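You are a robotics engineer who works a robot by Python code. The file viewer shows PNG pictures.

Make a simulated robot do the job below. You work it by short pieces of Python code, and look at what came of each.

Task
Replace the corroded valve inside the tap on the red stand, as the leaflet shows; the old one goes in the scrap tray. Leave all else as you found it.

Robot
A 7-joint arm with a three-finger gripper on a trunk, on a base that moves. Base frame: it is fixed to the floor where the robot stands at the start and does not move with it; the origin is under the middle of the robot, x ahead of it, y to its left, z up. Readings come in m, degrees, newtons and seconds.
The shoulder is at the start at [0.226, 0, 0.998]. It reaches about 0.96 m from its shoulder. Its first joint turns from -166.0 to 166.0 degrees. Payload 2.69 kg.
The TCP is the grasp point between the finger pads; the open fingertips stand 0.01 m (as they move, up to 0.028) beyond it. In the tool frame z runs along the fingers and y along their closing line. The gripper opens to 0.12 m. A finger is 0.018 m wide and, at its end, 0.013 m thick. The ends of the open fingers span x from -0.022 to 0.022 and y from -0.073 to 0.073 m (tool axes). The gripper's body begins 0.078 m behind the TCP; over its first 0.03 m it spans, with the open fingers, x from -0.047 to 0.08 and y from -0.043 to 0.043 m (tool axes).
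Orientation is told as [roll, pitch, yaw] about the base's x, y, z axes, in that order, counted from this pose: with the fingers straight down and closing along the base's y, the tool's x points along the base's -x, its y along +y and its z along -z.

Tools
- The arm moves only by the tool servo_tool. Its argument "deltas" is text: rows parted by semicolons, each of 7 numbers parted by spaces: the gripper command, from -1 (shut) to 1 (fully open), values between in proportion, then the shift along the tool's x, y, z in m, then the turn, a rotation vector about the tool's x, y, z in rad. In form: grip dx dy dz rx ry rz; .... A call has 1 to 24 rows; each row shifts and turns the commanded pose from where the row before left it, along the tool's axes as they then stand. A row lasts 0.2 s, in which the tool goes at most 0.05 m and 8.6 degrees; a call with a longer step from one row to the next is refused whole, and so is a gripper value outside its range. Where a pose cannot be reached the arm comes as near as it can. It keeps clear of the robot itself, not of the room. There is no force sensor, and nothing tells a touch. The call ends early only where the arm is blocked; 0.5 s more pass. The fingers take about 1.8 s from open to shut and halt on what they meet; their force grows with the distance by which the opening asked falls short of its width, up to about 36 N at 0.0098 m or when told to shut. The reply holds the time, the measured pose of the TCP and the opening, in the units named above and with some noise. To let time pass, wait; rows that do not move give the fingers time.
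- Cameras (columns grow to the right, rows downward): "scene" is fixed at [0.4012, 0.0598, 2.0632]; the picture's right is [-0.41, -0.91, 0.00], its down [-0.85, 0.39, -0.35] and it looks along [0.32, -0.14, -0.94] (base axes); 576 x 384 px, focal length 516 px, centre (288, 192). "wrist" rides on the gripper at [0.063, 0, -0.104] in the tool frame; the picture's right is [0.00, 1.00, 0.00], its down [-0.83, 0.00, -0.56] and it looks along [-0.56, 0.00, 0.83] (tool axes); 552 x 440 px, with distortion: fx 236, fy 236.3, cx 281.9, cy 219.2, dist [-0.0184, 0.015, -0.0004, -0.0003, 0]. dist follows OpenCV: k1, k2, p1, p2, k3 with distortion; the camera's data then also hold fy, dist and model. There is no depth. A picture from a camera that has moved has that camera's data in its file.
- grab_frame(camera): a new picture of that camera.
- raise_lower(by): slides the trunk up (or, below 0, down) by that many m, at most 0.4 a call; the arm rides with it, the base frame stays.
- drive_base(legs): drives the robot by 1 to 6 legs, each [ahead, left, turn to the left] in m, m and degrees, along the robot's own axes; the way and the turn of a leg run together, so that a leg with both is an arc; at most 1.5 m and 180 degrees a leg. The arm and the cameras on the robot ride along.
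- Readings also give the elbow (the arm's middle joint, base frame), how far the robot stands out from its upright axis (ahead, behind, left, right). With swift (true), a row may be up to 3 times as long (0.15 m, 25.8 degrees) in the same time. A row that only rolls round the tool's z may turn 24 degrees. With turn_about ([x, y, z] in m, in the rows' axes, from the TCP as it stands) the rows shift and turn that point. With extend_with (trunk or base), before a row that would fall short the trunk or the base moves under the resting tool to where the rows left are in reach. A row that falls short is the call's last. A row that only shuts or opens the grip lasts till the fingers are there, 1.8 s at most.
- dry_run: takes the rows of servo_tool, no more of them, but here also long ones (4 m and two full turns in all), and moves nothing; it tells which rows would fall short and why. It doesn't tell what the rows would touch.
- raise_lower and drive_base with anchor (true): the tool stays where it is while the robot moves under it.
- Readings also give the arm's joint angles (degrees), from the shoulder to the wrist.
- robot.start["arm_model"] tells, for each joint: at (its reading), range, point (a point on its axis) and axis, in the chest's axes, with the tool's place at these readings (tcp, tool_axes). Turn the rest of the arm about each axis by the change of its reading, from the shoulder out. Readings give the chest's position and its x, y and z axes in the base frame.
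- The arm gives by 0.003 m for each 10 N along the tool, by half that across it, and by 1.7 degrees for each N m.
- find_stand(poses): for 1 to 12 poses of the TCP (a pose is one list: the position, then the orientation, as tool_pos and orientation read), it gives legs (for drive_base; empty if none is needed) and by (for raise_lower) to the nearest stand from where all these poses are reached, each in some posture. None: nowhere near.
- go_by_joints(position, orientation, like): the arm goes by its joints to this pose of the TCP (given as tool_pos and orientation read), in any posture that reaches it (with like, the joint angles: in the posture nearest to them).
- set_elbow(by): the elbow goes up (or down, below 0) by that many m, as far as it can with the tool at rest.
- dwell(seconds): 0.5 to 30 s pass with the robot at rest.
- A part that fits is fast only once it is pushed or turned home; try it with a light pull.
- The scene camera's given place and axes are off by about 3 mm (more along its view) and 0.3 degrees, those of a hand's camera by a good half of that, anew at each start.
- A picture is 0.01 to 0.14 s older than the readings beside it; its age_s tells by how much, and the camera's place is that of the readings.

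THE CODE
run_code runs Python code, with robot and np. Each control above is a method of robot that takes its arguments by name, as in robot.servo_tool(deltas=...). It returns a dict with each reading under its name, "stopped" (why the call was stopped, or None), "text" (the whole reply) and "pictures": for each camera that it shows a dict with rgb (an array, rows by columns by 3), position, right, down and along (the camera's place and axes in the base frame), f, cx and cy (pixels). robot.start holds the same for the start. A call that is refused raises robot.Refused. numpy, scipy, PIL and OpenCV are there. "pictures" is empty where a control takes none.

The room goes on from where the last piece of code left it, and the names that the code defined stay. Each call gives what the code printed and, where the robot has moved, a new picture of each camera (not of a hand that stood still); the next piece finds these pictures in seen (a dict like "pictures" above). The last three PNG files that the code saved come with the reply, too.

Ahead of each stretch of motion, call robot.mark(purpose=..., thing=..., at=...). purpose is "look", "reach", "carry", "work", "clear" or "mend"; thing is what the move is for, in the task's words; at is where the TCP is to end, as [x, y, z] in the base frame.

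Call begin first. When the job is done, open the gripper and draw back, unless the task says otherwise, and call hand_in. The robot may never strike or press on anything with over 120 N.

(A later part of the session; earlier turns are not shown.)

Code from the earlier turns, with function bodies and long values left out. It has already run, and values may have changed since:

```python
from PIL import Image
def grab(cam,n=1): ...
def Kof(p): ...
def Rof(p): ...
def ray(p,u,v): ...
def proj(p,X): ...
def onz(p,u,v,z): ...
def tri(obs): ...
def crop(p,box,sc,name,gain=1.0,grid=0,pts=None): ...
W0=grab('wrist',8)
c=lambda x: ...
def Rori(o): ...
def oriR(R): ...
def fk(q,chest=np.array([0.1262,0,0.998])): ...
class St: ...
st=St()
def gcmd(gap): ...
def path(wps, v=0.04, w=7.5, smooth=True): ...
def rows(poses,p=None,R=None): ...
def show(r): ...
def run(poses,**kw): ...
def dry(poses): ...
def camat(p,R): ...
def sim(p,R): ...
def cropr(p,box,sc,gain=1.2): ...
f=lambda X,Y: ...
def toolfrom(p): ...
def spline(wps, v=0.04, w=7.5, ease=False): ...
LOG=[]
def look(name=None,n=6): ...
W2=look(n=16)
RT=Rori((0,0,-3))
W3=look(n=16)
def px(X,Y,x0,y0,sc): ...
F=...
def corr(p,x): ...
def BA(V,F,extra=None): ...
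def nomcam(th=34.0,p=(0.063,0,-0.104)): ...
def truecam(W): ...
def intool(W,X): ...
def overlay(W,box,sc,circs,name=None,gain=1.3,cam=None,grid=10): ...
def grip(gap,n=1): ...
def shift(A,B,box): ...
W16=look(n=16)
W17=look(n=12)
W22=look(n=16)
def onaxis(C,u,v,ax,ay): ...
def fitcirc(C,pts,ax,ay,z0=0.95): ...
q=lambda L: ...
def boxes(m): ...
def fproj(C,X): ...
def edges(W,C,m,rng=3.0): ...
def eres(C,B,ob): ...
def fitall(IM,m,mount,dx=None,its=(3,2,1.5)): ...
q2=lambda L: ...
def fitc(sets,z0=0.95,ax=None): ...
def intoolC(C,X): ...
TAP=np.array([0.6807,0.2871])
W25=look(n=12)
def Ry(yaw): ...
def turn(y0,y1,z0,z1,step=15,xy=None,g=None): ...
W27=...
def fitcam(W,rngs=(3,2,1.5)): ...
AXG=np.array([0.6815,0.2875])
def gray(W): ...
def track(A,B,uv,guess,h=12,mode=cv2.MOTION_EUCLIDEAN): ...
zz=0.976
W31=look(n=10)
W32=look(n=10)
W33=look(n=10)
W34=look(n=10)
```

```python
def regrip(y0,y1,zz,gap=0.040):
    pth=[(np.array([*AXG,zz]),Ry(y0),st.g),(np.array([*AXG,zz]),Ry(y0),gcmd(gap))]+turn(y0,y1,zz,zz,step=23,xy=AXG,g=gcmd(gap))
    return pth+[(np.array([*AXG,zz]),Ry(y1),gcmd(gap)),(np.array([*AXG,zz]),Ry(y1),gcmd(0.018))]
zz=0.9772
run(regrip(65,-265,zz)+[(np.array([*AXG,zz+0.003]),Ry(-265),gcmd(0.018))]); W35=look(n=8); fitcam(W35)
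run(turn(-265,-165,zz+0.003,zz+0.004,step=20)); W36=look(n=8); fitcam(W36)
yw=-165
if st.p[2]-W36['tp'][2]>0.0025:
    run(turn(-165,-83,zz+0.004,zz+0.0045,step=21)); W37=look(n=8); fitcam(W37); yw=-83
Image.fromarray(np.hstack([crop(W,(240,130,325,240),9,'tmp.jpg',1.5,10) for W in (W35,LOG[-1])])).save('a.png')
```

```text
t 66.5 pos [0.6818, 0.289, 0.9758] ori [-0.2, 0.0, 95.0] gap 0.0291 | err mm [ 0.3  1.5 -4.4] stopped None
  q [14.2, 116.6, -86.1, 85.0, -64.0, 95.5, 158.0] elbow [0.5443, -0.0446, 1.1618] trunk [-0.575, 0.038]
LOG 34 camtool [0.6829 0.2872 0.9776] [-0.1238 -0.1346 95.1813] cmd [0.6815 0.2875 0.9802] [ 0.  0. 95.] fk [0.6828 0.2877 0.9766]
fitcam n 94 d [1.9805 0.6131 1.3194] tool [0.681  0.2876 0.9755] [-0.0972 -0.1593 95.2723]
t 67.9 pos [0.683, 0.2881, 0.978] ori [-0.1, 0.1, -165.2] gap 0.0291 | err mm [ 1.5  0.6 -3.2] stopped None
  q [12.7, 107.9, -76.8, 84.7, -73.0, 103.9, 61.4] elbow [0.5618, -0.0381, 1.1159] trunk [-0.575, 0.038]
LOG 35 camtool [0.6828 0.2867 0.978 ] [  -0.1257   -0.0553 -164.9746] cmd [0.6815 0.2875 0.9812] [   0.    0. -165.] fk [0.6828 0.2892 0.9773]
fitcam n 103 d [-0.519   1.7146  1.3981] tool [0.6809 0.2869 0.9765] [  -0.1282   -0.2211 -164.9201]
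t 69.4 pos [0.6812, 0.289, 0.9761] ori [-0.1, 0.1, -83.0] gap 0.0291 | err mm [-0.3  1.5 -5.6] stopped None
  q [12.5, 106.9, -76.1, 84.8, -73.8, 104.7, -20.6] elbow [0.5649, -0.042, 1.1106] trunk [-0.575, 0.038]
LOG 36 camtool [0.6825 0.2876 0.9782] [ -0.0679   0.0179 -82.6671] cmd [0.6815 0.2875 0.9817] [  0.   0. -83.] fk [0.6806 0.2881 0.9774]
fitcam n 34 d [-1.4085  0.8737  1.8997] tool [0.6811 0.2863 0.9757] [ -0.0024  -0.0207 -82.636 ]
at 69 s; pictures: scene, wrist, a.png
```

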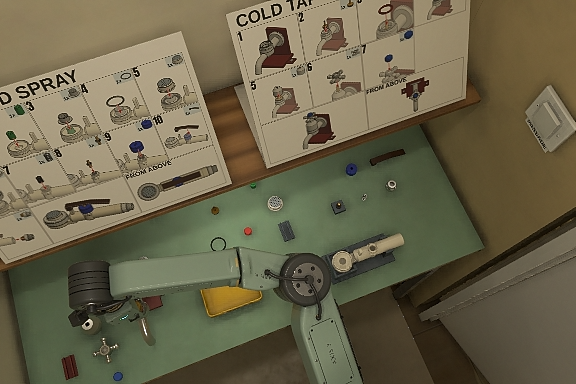

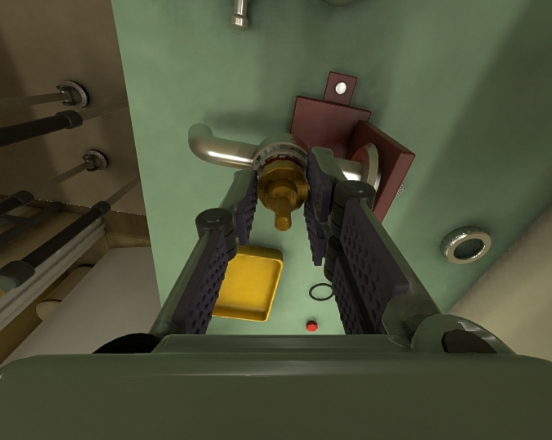

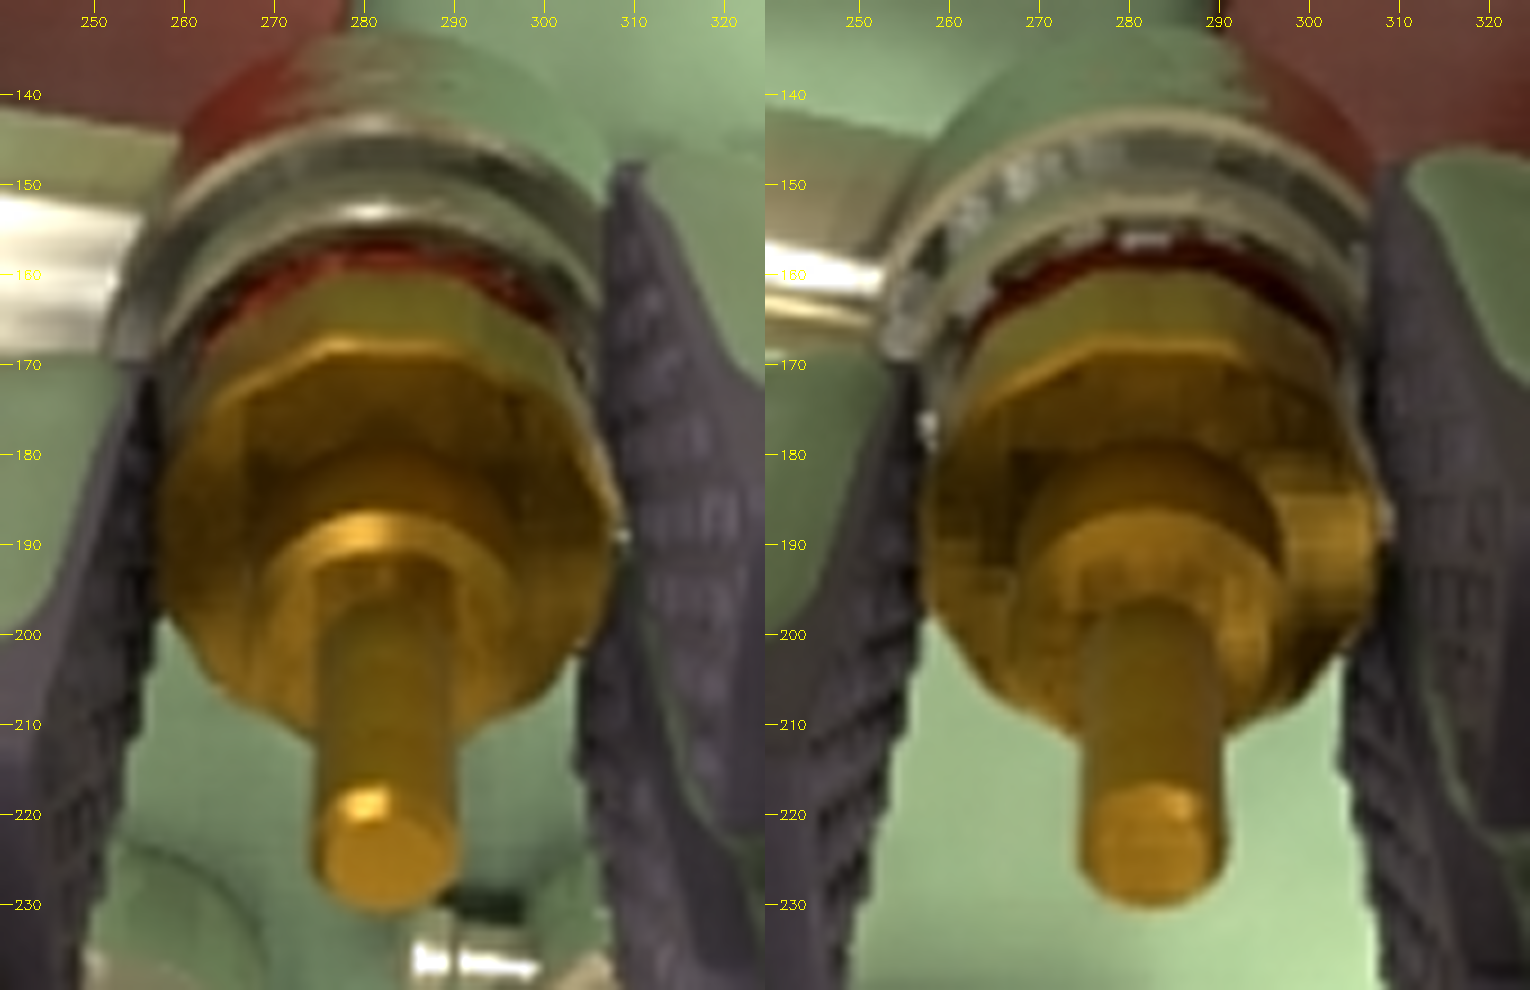

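```python
run(turn(-83,-3,zz+0.0045,zz+0.0052,step=20)); W38=look(n=8); fitcam(W38); yw=-3
if st.p[2]-W38['tp'][2]>0.0025:
    run(turn(-3,65,zz+0.0052,zz+0.0056,step=18)); W39=look(n=8); fitcam(W39); yw=65
Image.fromarray(np.hstack([crop(W,(240,130,325,240),9,'tmp.jpg',1.5,10) for W in (W38,LOG[-1])])).save('a.png')
```

```text
t 70.5 pos [0.6815, 0.2876, 0.9777] ori [-0.2, 0.2, -3.1] gap 0.0291 | err mm [ 0.   0.1 -4.7] stopped None
  q [12.4, 106.9, -75.9, 84.5, -73.7, 105.1, -100.4] elbow [0.5633, -0.0389, 1.1134] trunk [-0.575, 0.038]
LOG 37 camtool [0.6825 0.2873 0.9785] [-0.0356  0.1573 -2.8715] cmd [0.6815 0.2875 0.9824] [ 0.  0. -3.] fk [0.6822 0.2884 0.9782]
fitcam n 77 d [-0.2781 -0.3301  0.1547] tool [0.6817 0.2868 0.9768] [ 0.0099  0.1287 -2.9145]
t 71.8 pos [0.6829, 0.2878, 0.9782] ori [-0.1, 0.2, 65.1] gap 0.0291 | err mm [ 1.4  0.3 -4.6] stopped None
  q [11.8, 104.8, -73.8, 84.7, -76.2, 107.1, -167.9] elbow [0.5721, -0.0415, 1.0992] trunk [-0.575, 0.038]
LOG 38 camtool [0.6826 0.286  0.9791] [-0.0976  0.1606 65.2486] cmd [0.6815 0.2875 0.9828] [ 0.  0. 65.] fk [0.6818 0.2881 0.9777]
fitcam n 45 d [1.7661 1.0472 1.4933] tool [0.6815 0.2877 0.9771] [ 0.0061  0.1153 65.2955]
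at 72 s; pictures: scene, wrist, a.png
```

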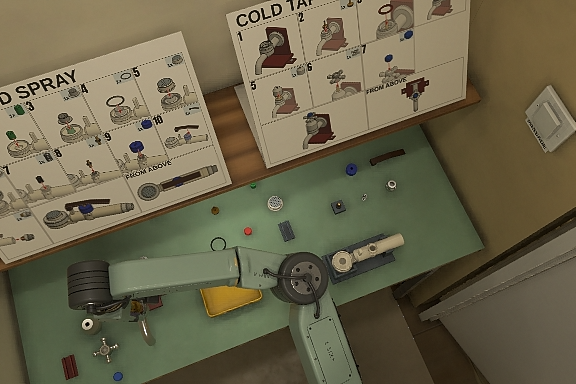

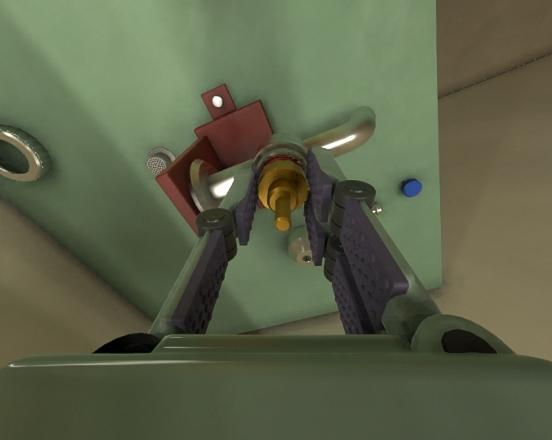

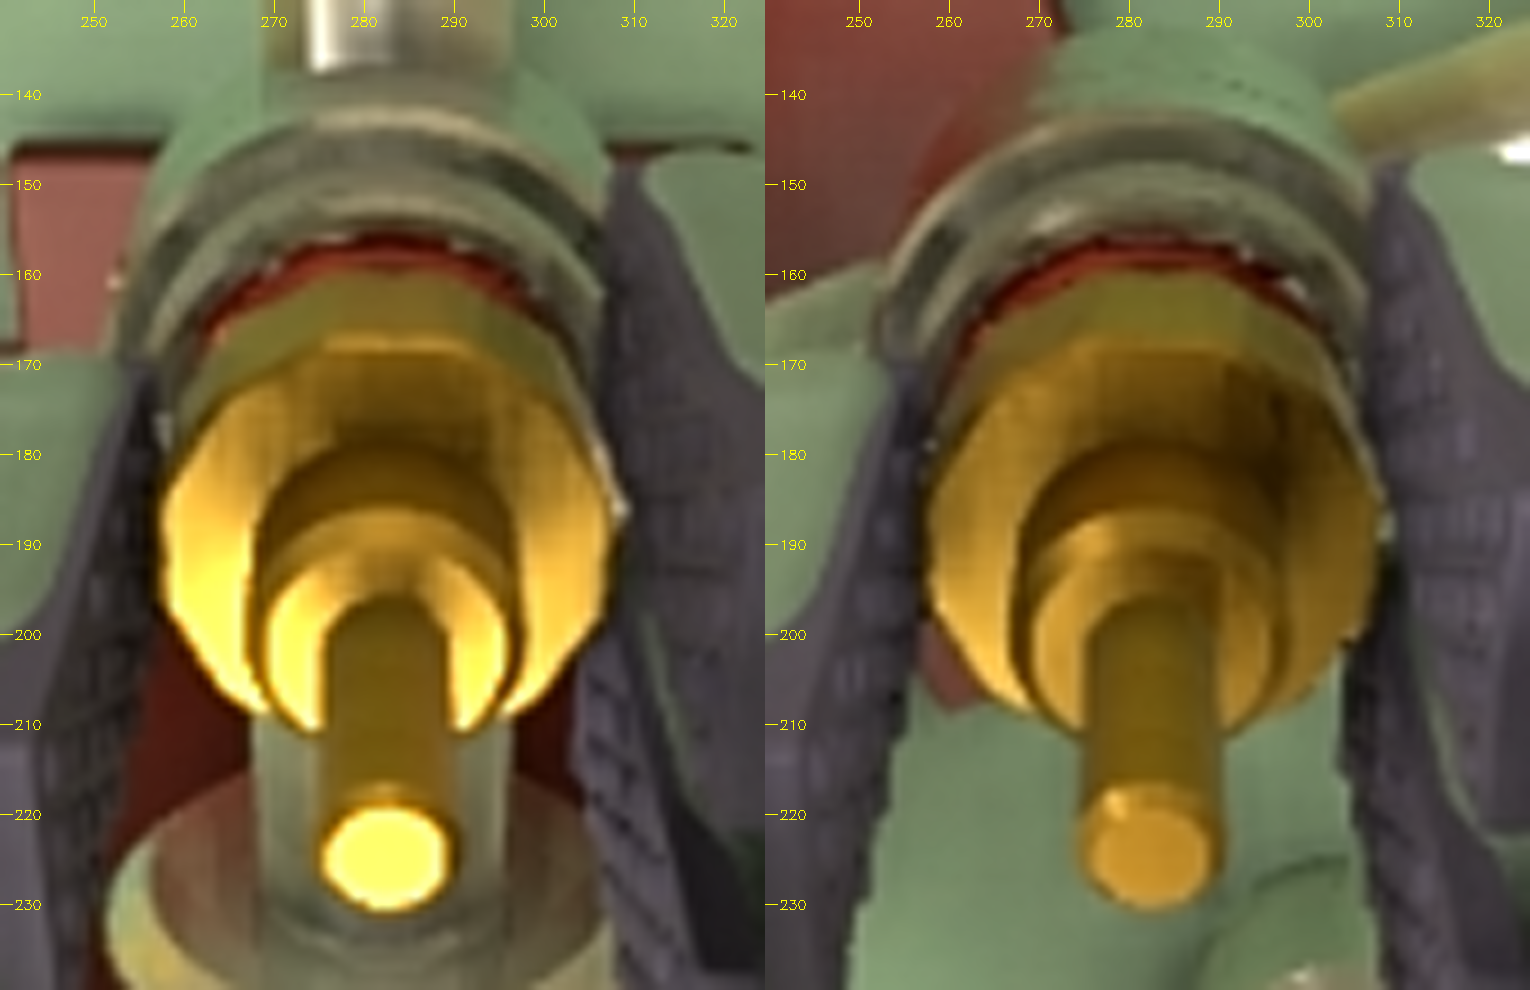

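```python
zz=0.9785; total=878
run(regrip(65,-265,zz)+[(np.array([*AXG,zz+0.003]),Ry(-265),gcmd(0.018))]+turn(-265,-185,zz+0.003,zz+0.0035,step=20,xy=AXG,g=gcmd(0.018)))
yw=-185; total+=80; W=look(n=8); fitcam(W)
for y1 in (-33,65):
    if st.p[2]-W['tp'][2]<0.0025: break
    run(turn(yw,y1,st.p[2],st.p[2]+0.0008,step=21)); total+=y1-yw; yw=y1; W=look(n=8); fitcam(W)
print(total,yw)
crop(W,(240,130,325,240),9,'a.png',1.5,10)
```

```text
t 78.1 pos [0.6823, 0.2882, 0.9786] ori [-0.1, 0.4, 174.6] gap 0.0288 | err mm [ 0.8  0.7 -3.4] stopped None
  q [12.9, 108.7, -77.5, 84.8, -72.3, 103.2, 81.3] elbow [0.5622, -0.0429, 1.1175] trunk [-0.575, 0.038]
LOG 39 camtool [0.6833 0.2881 0.9806] [ -0.1939   0.2121 174.9936] cmd [0.6815 0.2875 0.982 ] [  0.   0. 175.] fk [0.6811 0.2875 0.9784]
fitcam n 112 d [1.0002 1.4773 2.6201] tool [0.6807 0.2873 0.9781] [  0.0043  -0.0525 174.9636]
t 80.2 pos [0.6824, 0.2881, 0.9786] ori [0.2, 0.0, -32.6] gap 0.0288 | err mm [ 0.9  0.6 -4.2] stopped None
  q [12.2, 106.0, -74.5, 84.6, -74.9, 106.2, -70.7] elbow [0.57, -0.0375, 1.1048] trunk [-0.575, 0.038]
LOG 40 camtool [0.6831 0.2868 0.9808] [  0.0608   0.1115 -32.4127] cmd [0.6815 0.2875 0.9828] [  0.   0. -33.] fk [0.6808 0.2863 0.9794]
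fitcam n 34 d [-1.1381 -0.5837  0.4872] tool [0.6816 0.2862 0.9787] [  0.12     0.0876 -32.3731]
t 81.6 pos [0.682, 0.2856, 0.9788] ori [0.0, -0.2, 65.4] gap 0.0288 | err mm [ 0.5 -1.9 -4.8] stopped None
  q [11.7, 104.5, -73.0, 84.4, -76.6, 107.7, -168.3] elbow [0.5741, -0.035, 1.0947] trunk [-0.575, 0.038]
LOG 41 camtool [0.6834 0.2863 0.9808] [ 0.0241 -0.1731 65.5232] cmd [0.6815 0.2875 0.9836] [ 0.  0. 65.] fk [0.682  0.2863 0.9797]
fitcam n 43 d [2.1318 0.5334 1.1861] tool [0.6817 0.2876 0.9787] [ 0.1266 -0.2082 65.5785]
1208 65
at 82 s; pictures: scene, wrist, a.png
```

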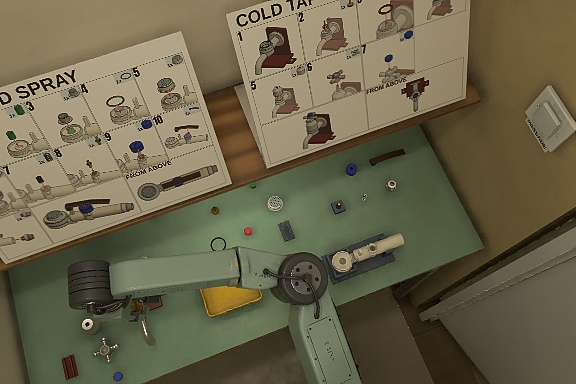

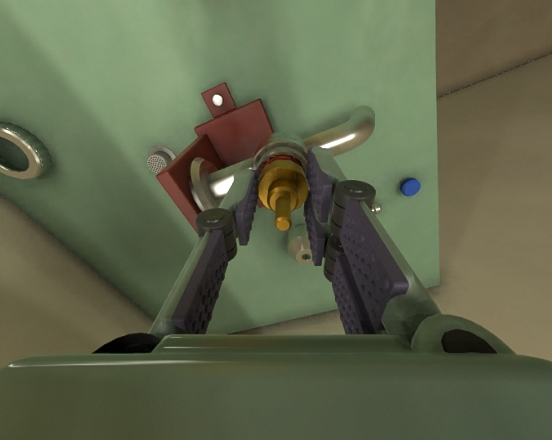

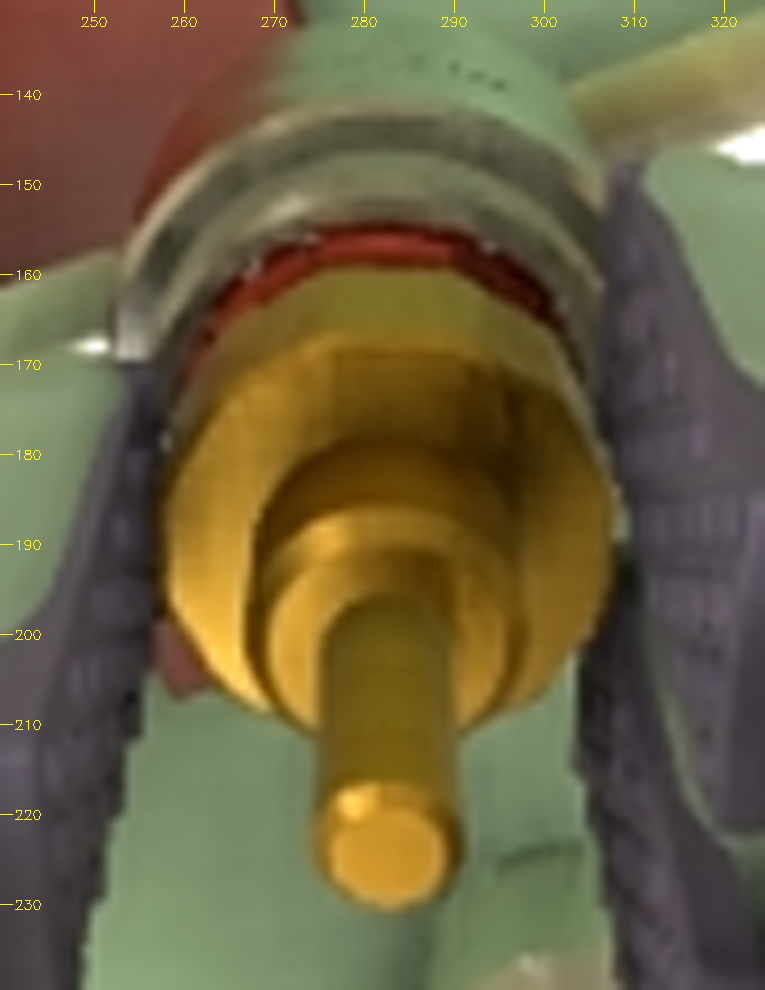

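```python
def stroke(zz,stops=(-125,-3,65)):
    global total,yw
    run(regrip(65,-265,zz)+[(np.array([*AXG,zz+0.003]),Ry(-265),gcmd(0.018))]+turn(-265,-225,zz+0.003,zz+0.0032,step=20,xy=AXG,g=gcmd(0.018)))
    yw=-225; total+=40
    for y1 in stops:
        run(turn(yw,y1,st.p[2],st.p[2]+(y1-yw)/360*0.0015,step=21)); total+=y1-yw; yw=y1; W=look(n=8); fitcam(W)
        print('total',total,'lag',st.p[2]-W['tp'][2])
        if st.p[2]-W['tp'][2]<0.0025: break
    return W
W=stroke(0.980)
crop(W,(240,130,325,240),9,'a.png',1.5,10)
```

```text
t 87.5 pos [0.6823, 0.286, 0.9785] ori [-0.2, 0.0, 134.8] gap 0.0292 | err mm [ 0.8 -1.5 -4.7] stopped None
  q [13.8, 113.6, -82.7, 84.4, -67.0, 98.8, 119.2] elbow [0.5541, -0.042, 1.1475] trunk [-0.575, 0.038]
t 88.9 pos [0.6822, 0.2881, 0.9803] ori [-0.1, 0.2, -125.1] gap 0.0292 | err mm [ 0.7     0.6    -3.3167] stopped None
  q [12.5, 107.6, -76.3, 84.5, -73.2, 104.5, 21.4] elbow [0.5675, -0.0389, 1.1163] trunk [-0.575, 0.038]
LOG 42 camtool [0.6816 0.2875 0.9807] [  -0.0679   -0.0448 -124.8886] cmd [0.6815 0.2875 0.9836] [   0.    0. -125.] fk [0.6807 0.2874 0.9795]
fitcam n 57 d [-0.7894  1.8008  1.2252] tool [0.6801 0.2868 0.9793] [   0.0921   -0.0094 -124.9125]
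total 1348 lag 0.0043212986260047215
t 90.5 pos [0.6805, 0.2861, 0.9835] ori [0.2, 0.0, -2.8] gap 0.0292 | err mm [-1.    -1.4   -0.625] stopped None
  q [12.6, 107.7, -76.1, 84.5, -73.2, 104.8, -100.8] elbow [0.5671, -0.0421, 1.1142] trunk [-0.575, 0.038]
LOG 43 camtool [0.6802 0.2862 0.9832] [ 0.0743 -0.0961 -2.6285] cmd [0.6815 0.2875 0.9841] [ 0.  0. -3.] fk [0.6807 0.2864 0.9829]
fitcam n 77 d [ 0.1085  1.8732 -0.416 ] tool [0.6809 0.2862 0.9832] [ 0.131  -0.14   -2.5809]
total 1470 lag 0.0008821691746218052
at 90 s; pictures: scene, wrist, a.png
```

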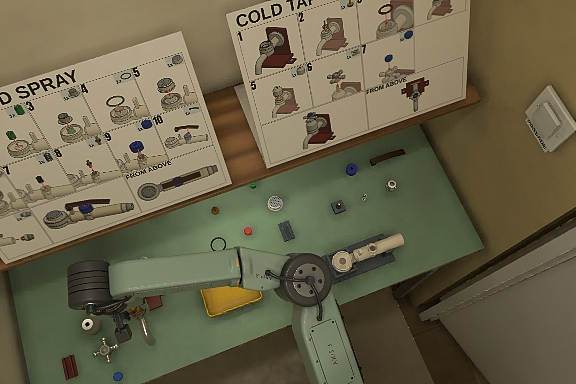

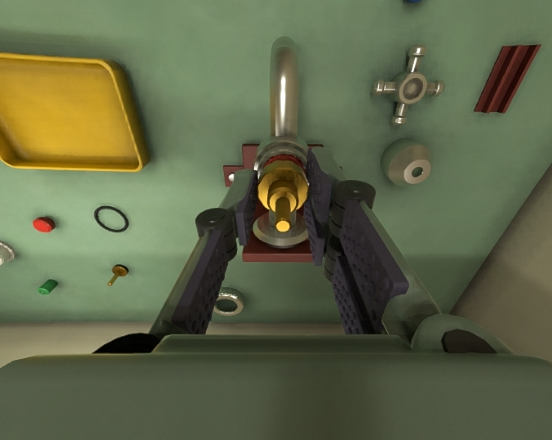

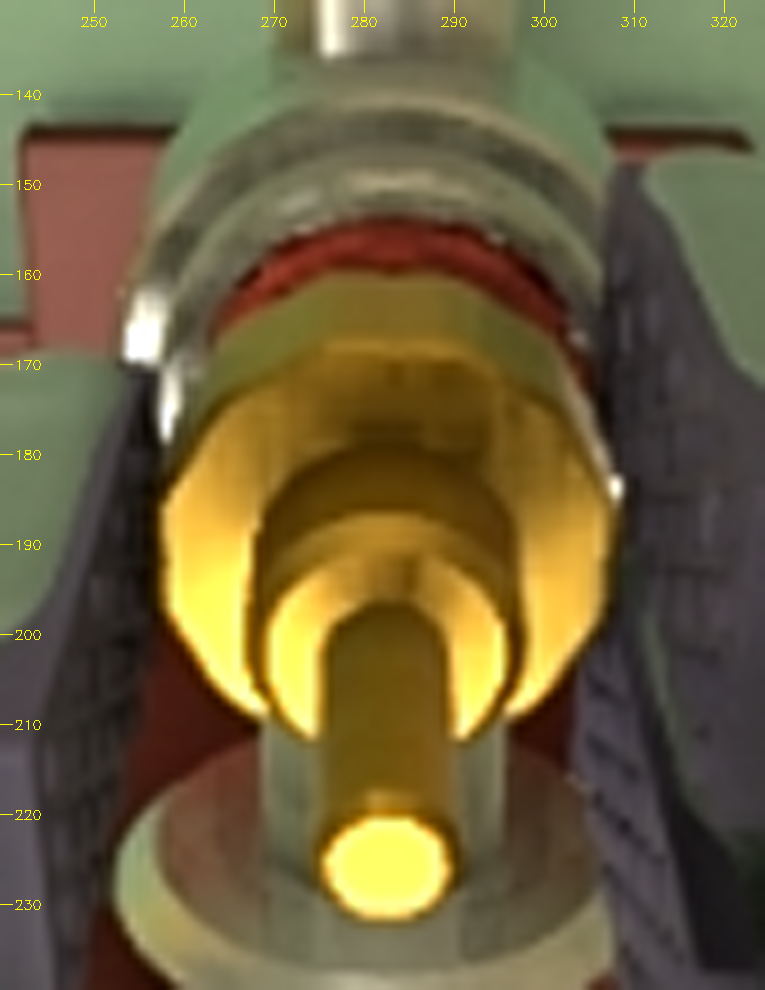

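```python
W_free=W
robot.mark(purpose='carry',thing='headgear',at=[0.645,0.205,0.892])
run(path([((*AXG,1.0),RT,st.g,0.006),((*AXG,1.024),RT,st.g,0.012)])); W40=look(n=16); fitcam(W40)
crop(W40,(240,115,325,240),11,'a.png',1.5,10)
```

```text
t 91.8 pos [0.6808, 0.2872, 1.0237] ori [0.1, 0.0, -3.1] gap 0.0292 | err mm [-0.7 -0.3 -0.3] stopped None
  q [11.1, 110.8, -74.2, 79.9, -71.2, 108.1, -102.2] elbow [0.5586, -0.0311, 1.135] trunk [-0.575, 0.038]
LOG 44 camtool [0.6821 0.2864 1.0259] [ 0.0818 -0.0878 -2.8481] cmd [0.6815 0.2875 1.024 ] [ 0.  0. -3.] fk [0.6804 0.287  1.0231]
fitcam n 72 d [ 0.1597 -0.7264  0.2172] tool [0.681  0.2866 1.0239] [ 0.1953 -0.1137 -2.8158]
at 92 s; pictures: scene, wrist, a.png
```

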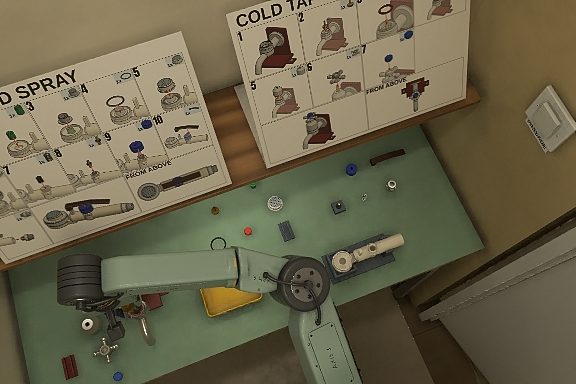

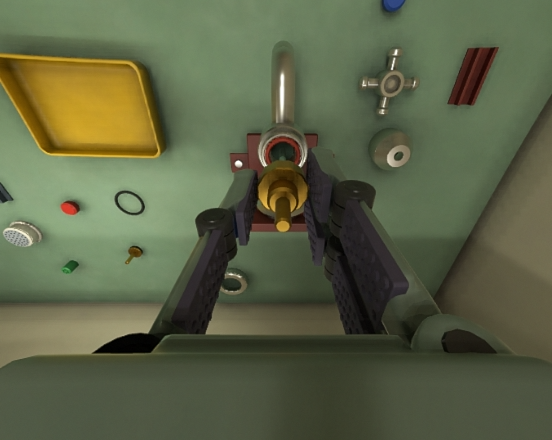

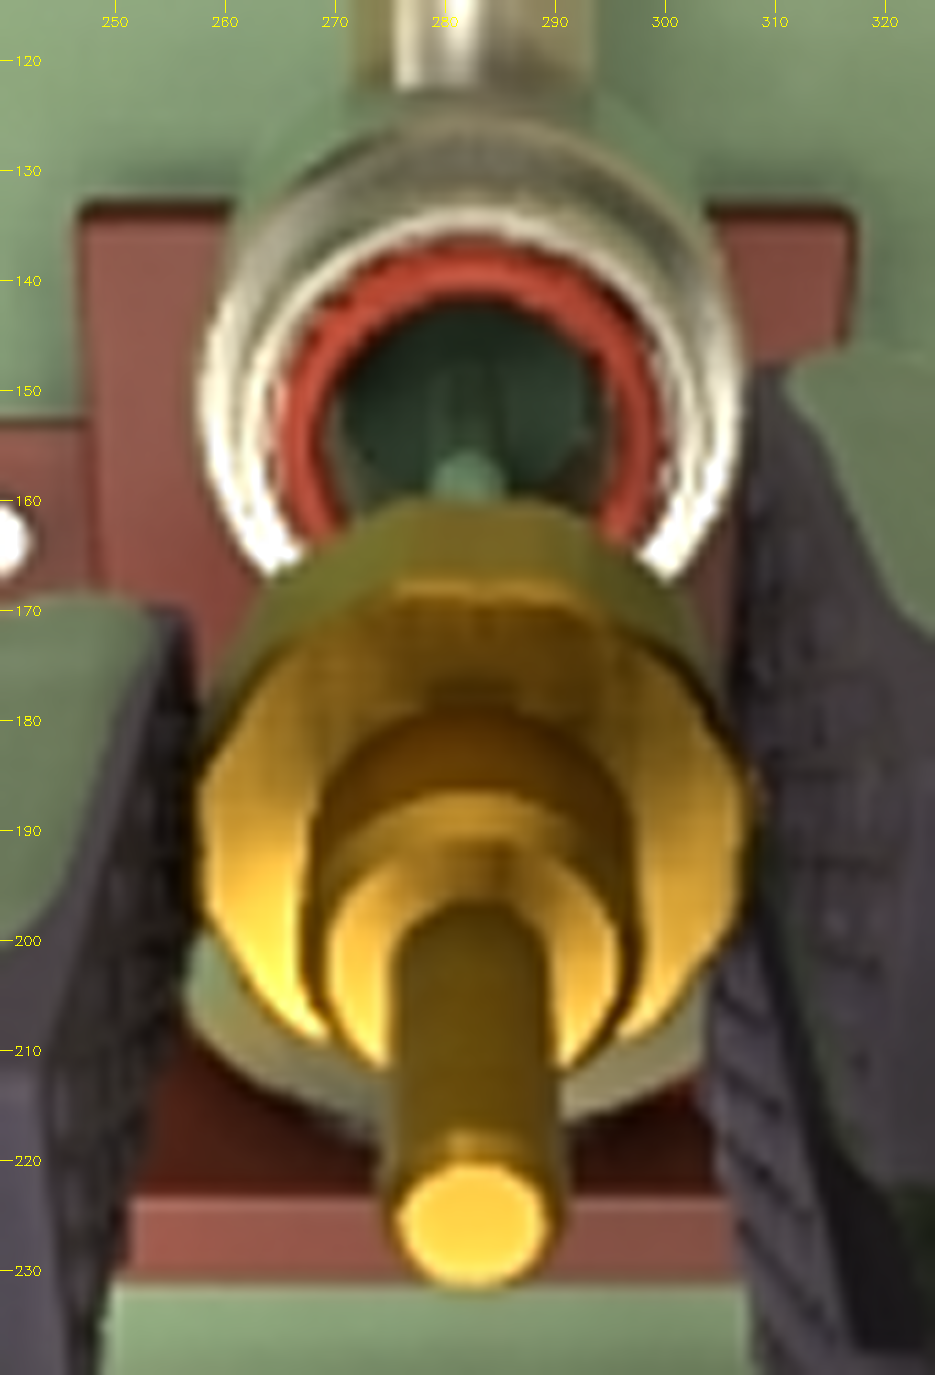

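```python
PG=np.array([0.597,0.205])
pth=spline([((0.655,0.255,1.022),RT,st.g),((0.607,0.212,0.98),RT,st.g),((*PG,0.935),RT,st.g),((*PG,0.905),RT,st.g)],v=0.03)
pth+=[(np.array([*PG,z]),RT,st.g) for z in (0.899,0.895,0.892)]
r=dry(pth)
if 'every row' in r['text']:
    robot.mark(purpose='carry',thing='headgear',at=[*PG,0.891])
    run(pth); W41=look(n=12)
    crop(W41,(240,115,325,240),9,'a.png',1.5,10)
    S3=grab('scene',12); crop(S3,(100,260,200,370),10,'b.png',1.5,10)
    print(shift(W40,W41,(270,214,295,236)))
```

```text
every row is in reach
t 94.0 pos [0.5966, 0.205, 0.8916] ori [0.1, 0.0, -3.1] gap 0.0292 | err mm [-0.4  0.  -0.4] stopped None
  q [30.3, 99.9, -76.3, 116.0, -75.0, 97.7, -89.0] elbow [0.5479, -0.1499, 1.0682] trunk [-0.575, 0.038]
LOG 45 camtool [0.5969 0.2061 0.892 ] [ 0.0797 -0.0967 -2.7683] cmd [0.597 0.205 0.892] [ 0.  0. -3.] fk [0.5953 0.2051 0.8904]
(array([-0.0485,  0.0698], dtype=float32), 0.906)
at 94 s; pictures: scene, wrist, a.png, b.png
```

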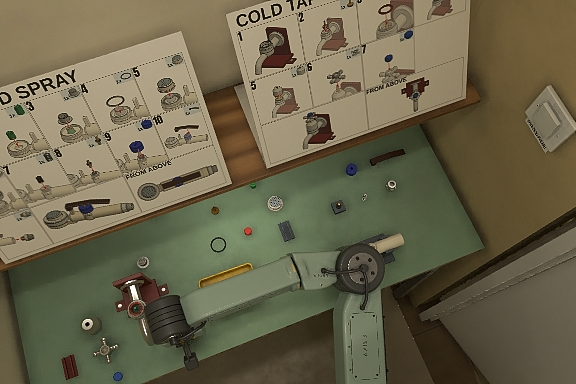

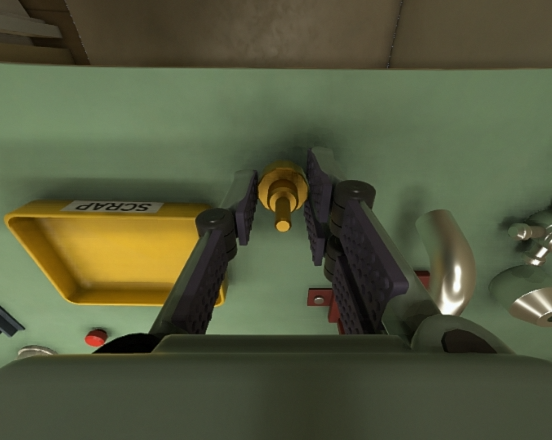

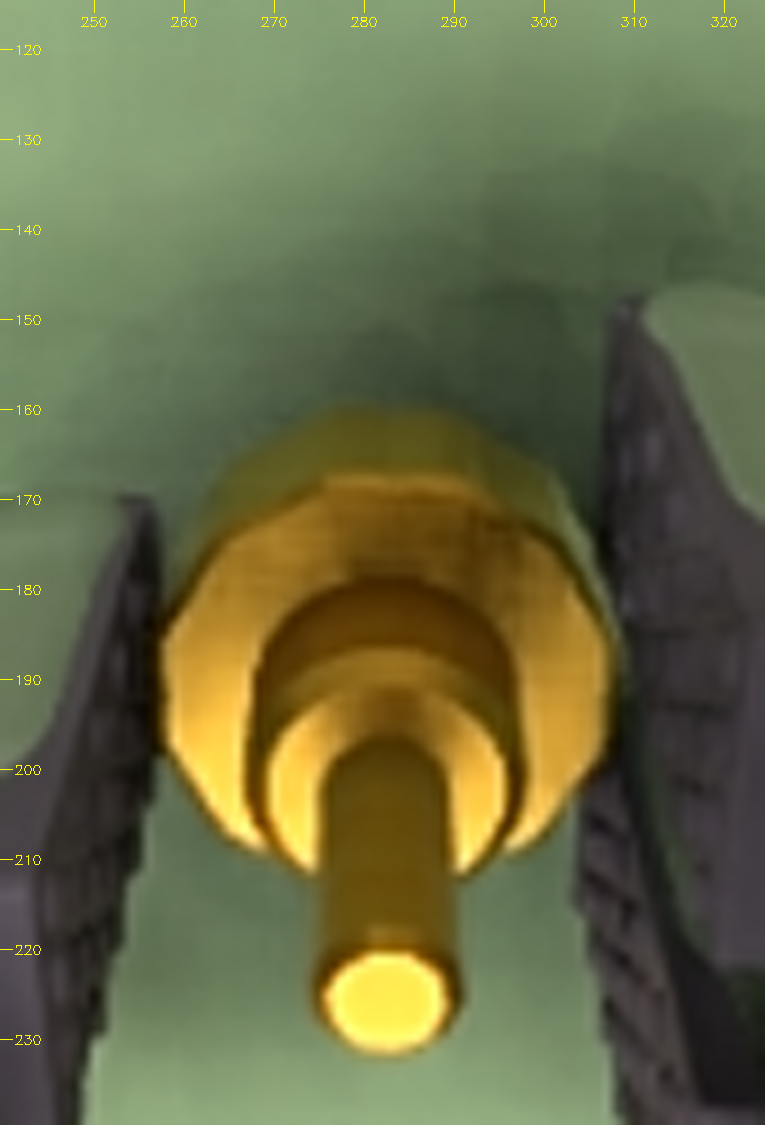

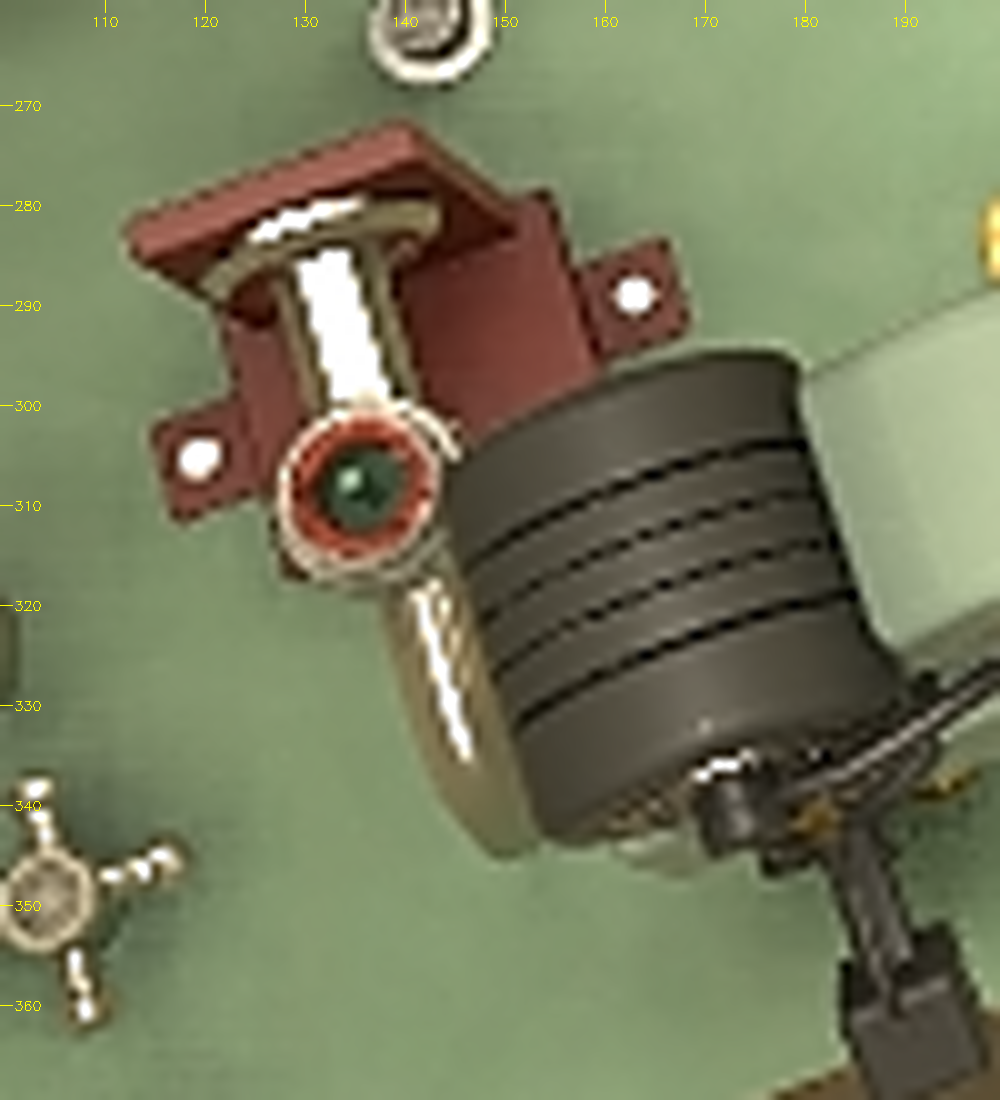

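```python
run(path([((*PG,0.888),RT,st.g)],v=0.002)); W42=look(n=12)
print(shift(W41,W42,(270,214,295,236)),shift(W41,W42,(60,196,170,220)),shift(W41,W42,(305,284,330,310)))
C=truecam(W41)
for uv,z in (((115,208),0.862),((318,298),0.855)):
    X=onz(C,*uv,z); C2=dict(C); C2['position']=C['position']-[0,0,0.004]; print(proj(C2,X)-uv)
```

```text
t 94.6 pos [0.5967, 0.2056, 0.8914] ori [0.1, -0.3, -3.0] gap 0.0292 | err mm [-0.3  0.6  3.4] stopped None
  q [30.3, 99.8, -76.4, 116.0, -75.3, 97.6, -89.1] elbow [0.5479, -0.1499, 1.0682] trunk [-0.575, 0.038]
LOG 46 camtool [0.5967 0.204  0.8915] [ 0.0034 -0.3132 -2.8827] cmd [0.597 0.205 0.888] [ 0.  0. -3.] fk [0.5961 0.2052 0.8896]
(array([0.0452, 0.0117], dtype=float32), 0.999) (array([-0.6427, -0.3257], dtype=float32), 0.98) (array([ 0.4765, -0.2184], dtype=float32), 0.989)
[-3.6229  3.1942]
[0.5606 3.6478]
at 95 s; pictures: scene, wrist
```

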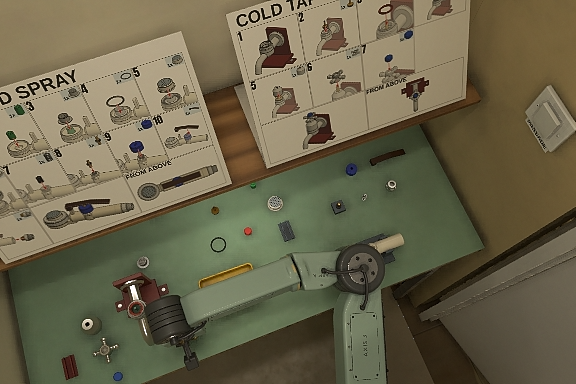

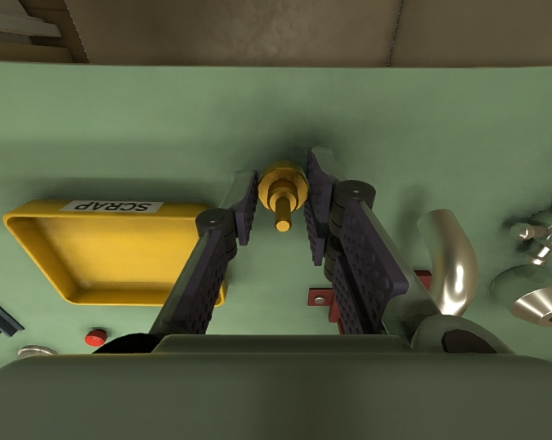

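```python
ZG_TABLE=0.8915
robot.mark(purpose='clear',thing='headgear',at=[*PG,0.95])
run([(np.array([*PG,0.8912]),RT,st.g),(np.array([*PG,0.8912]),RT,st.g),(np.array([*PG,0.8912]),RT,gcmd(0.044))])
W43=look(n=8)
robot.mark(purpose='reach',thing='corroded valve',at=[*AXG,0.975])
run(spline([((*PG,0.945),RT,gcmd(0.044)),((0.612,0.235,0.975),RT,gcmd(0.044)),((0.635,0.275,0.988),RT,gcmd(0.044))],v=0.028)); W44=look(n=16); fitcam(W44)
crop(W43,(240,115,325,240),6,'a.png',1.5,10)
uv=proj(W44['C'],[*TAP,0.942]).astype(int); print(uv)
crop(W44,(uv[0]-45,uv[1]-45,uv[0]+45,uv[1]+45),14,'b.png',1.6,10)
```

```text
t 95.6 pos [0.5962, 0.2063, 0.89] ori [0.0, -0.2, -3.0] gap 0.0442 | err mm [-0.8  1.3 -1.2] stopped None
  q [30.3, 99.9, -76.4, 116.1, -75.1, 97.6, -89.0] elbow [0.5479, -0.1499, 1.0682] trunk [-0.575, 0.038]
LOG 47 camtool [0.5961 0.2044 0.8916] [-0.0431 -0.2333 -2.8488] cmd [0.597  0.205  0.8912] [ 0.  0. -3.] fk [0.5951 0.2052 0.8897]
t 97.2 pos [0.6341, 0.2761, 0.9865] ori [-0.1, 0.0, -3.2] gap 0.0442 | err mm [-0.9  1.1 -1.5] stopped None
  q [16.3, 108.3, -73.3, 94.3, -69.9, 104.5, -93.6] elbow [0.5588, -0.0625, 1.12] trunk [-0.575, 0.038]
LOG 48 camtool [0.6345 0.2756 0.9875] [-0.102  -0.086  -2.9198] cmd [0.635 0.275 0.988] [ 0.  0. -3.] fk [0.6337 0.2758 0.9869]
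fitcam n 91 d [ 0.1676  0.5035 -0.4069] tool [0.634  0.2755 0.9868] [-0.1334 -0.1312 -2.8101]
[299 228]
at 97 s; pictures: scene, wrist, a.png, b.png
```

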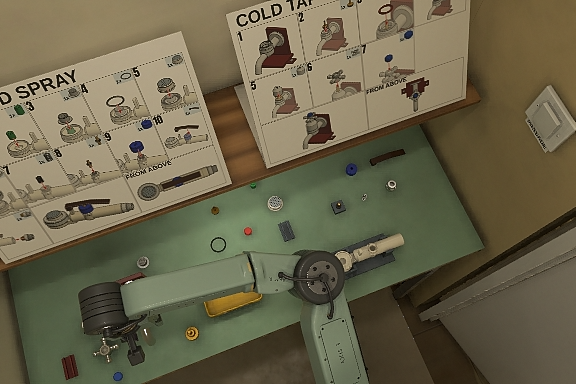

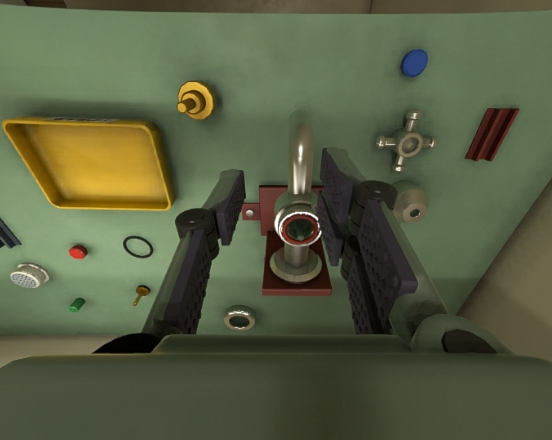

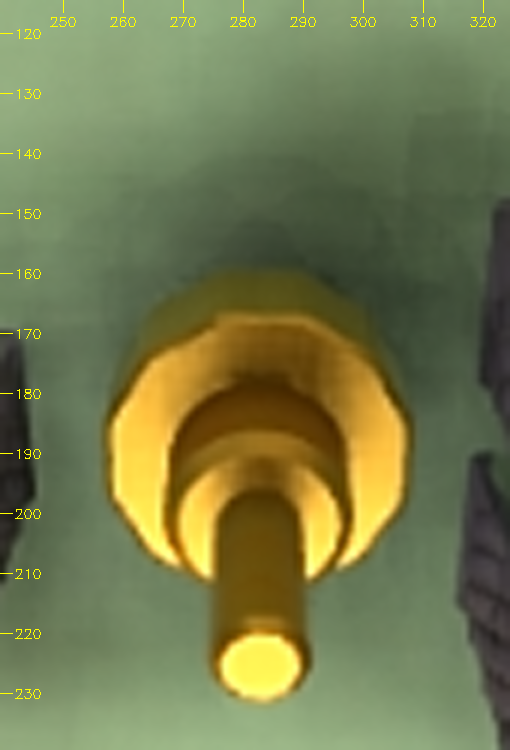

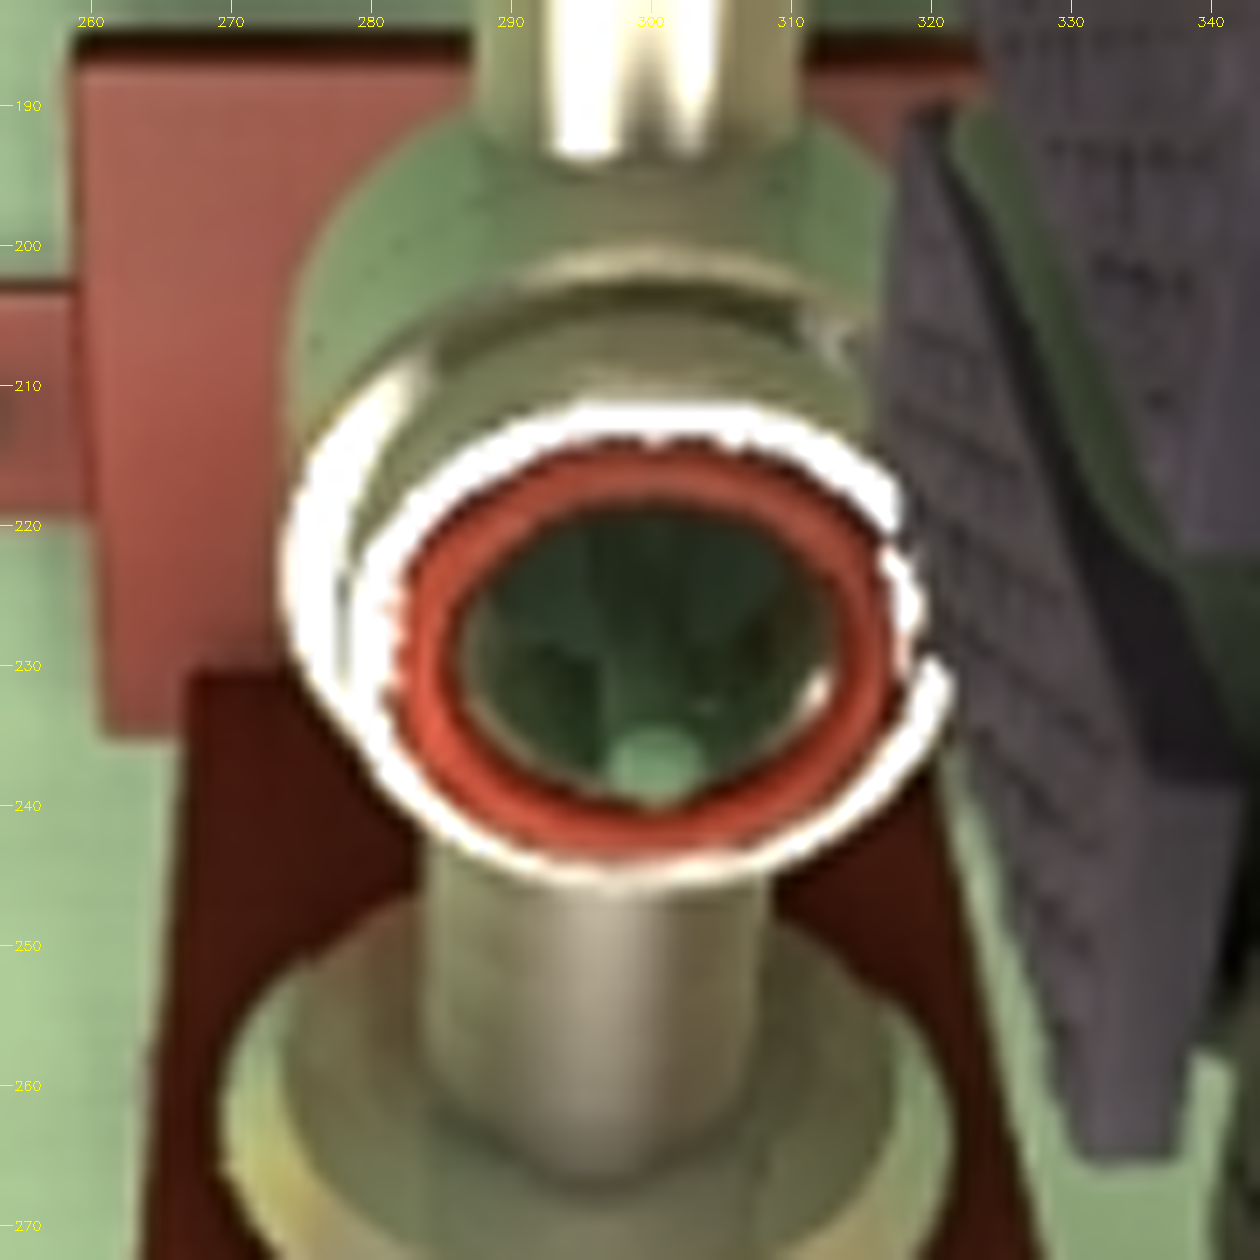

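```python
q3=lambda L:[px(a,b,254,183,14) for a,b in L]
q4=lambda L:[px(a,b,240,115,11) for a,b in L]
print('stem top',tri([(W44['C'],*q3([(657,765)])[0]),(W40['C'],*q4([(469,485)])[0])]),onaxis(W44['C'],*q3([(657,765)])[0],*TAP))
print('stem dia',(705-607)/14/236*np.linalg.norm(W44['C']['position']-[*TAP,0.953]))
print('washer inner',fitc([(W44['C'],q3([(462,660),(500,560),(650,500),(790,545),(840,650),(780,755),(520,762)])),(W40['C'],q4([(328,440),(365,345),(470,302),(575,345),(610,440)]))],0.943))
print('washer outer',fitc([(W44['C'],q3([(403,660),(460,510),(650,440),(830,505),(897,650),(820,800),(640,858),(470,800)])),(W40['C'],q4([(278,430),(330,298),(470,243),(612,300),(665,430)]))],0.943))
# new valve
obs=[(W0,F['vtip']['W0']),(W2,F['vtip']['W2']),(W3,F['vtip']['W3'])]
ims=[]
for W in (W17,W22,W44,W37,W32,W16):
    if 'C' not in W: fitcam(W)
    uv=proj(W['C'],[0.849,0.053,0.865]).astype(int); print(uv)
    ims.append(crop(W,(uv[0]-20,uv[1]-20,uv[0]+20,uv[1]+20),14,'tmp.jpg',1.5,10))
Image.fromarray(np.vstack([np.hstack(ims[:3]),np.hstack(ims[3:])])).save('a.png')
```

```text
stem top (array([0.6799, 0.287 , 0.9539]), [0.0001, 0.0001]) [0.6807 0.287  0.953 ]
stem dia 0.005230233143749257
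washer inner (array([0.943 , 0.0104, 0.6808, 0.2871]), np.float64(0.0002))
washer outer (array([0.9444, 0.014 , 0.68  , 0.2871]), np.float64(0.0004))
[109 283]
[ 37 272]
[139 295]
[372 313]
[458 277]
[129 256]
at 97 s; pictures: a.png
```

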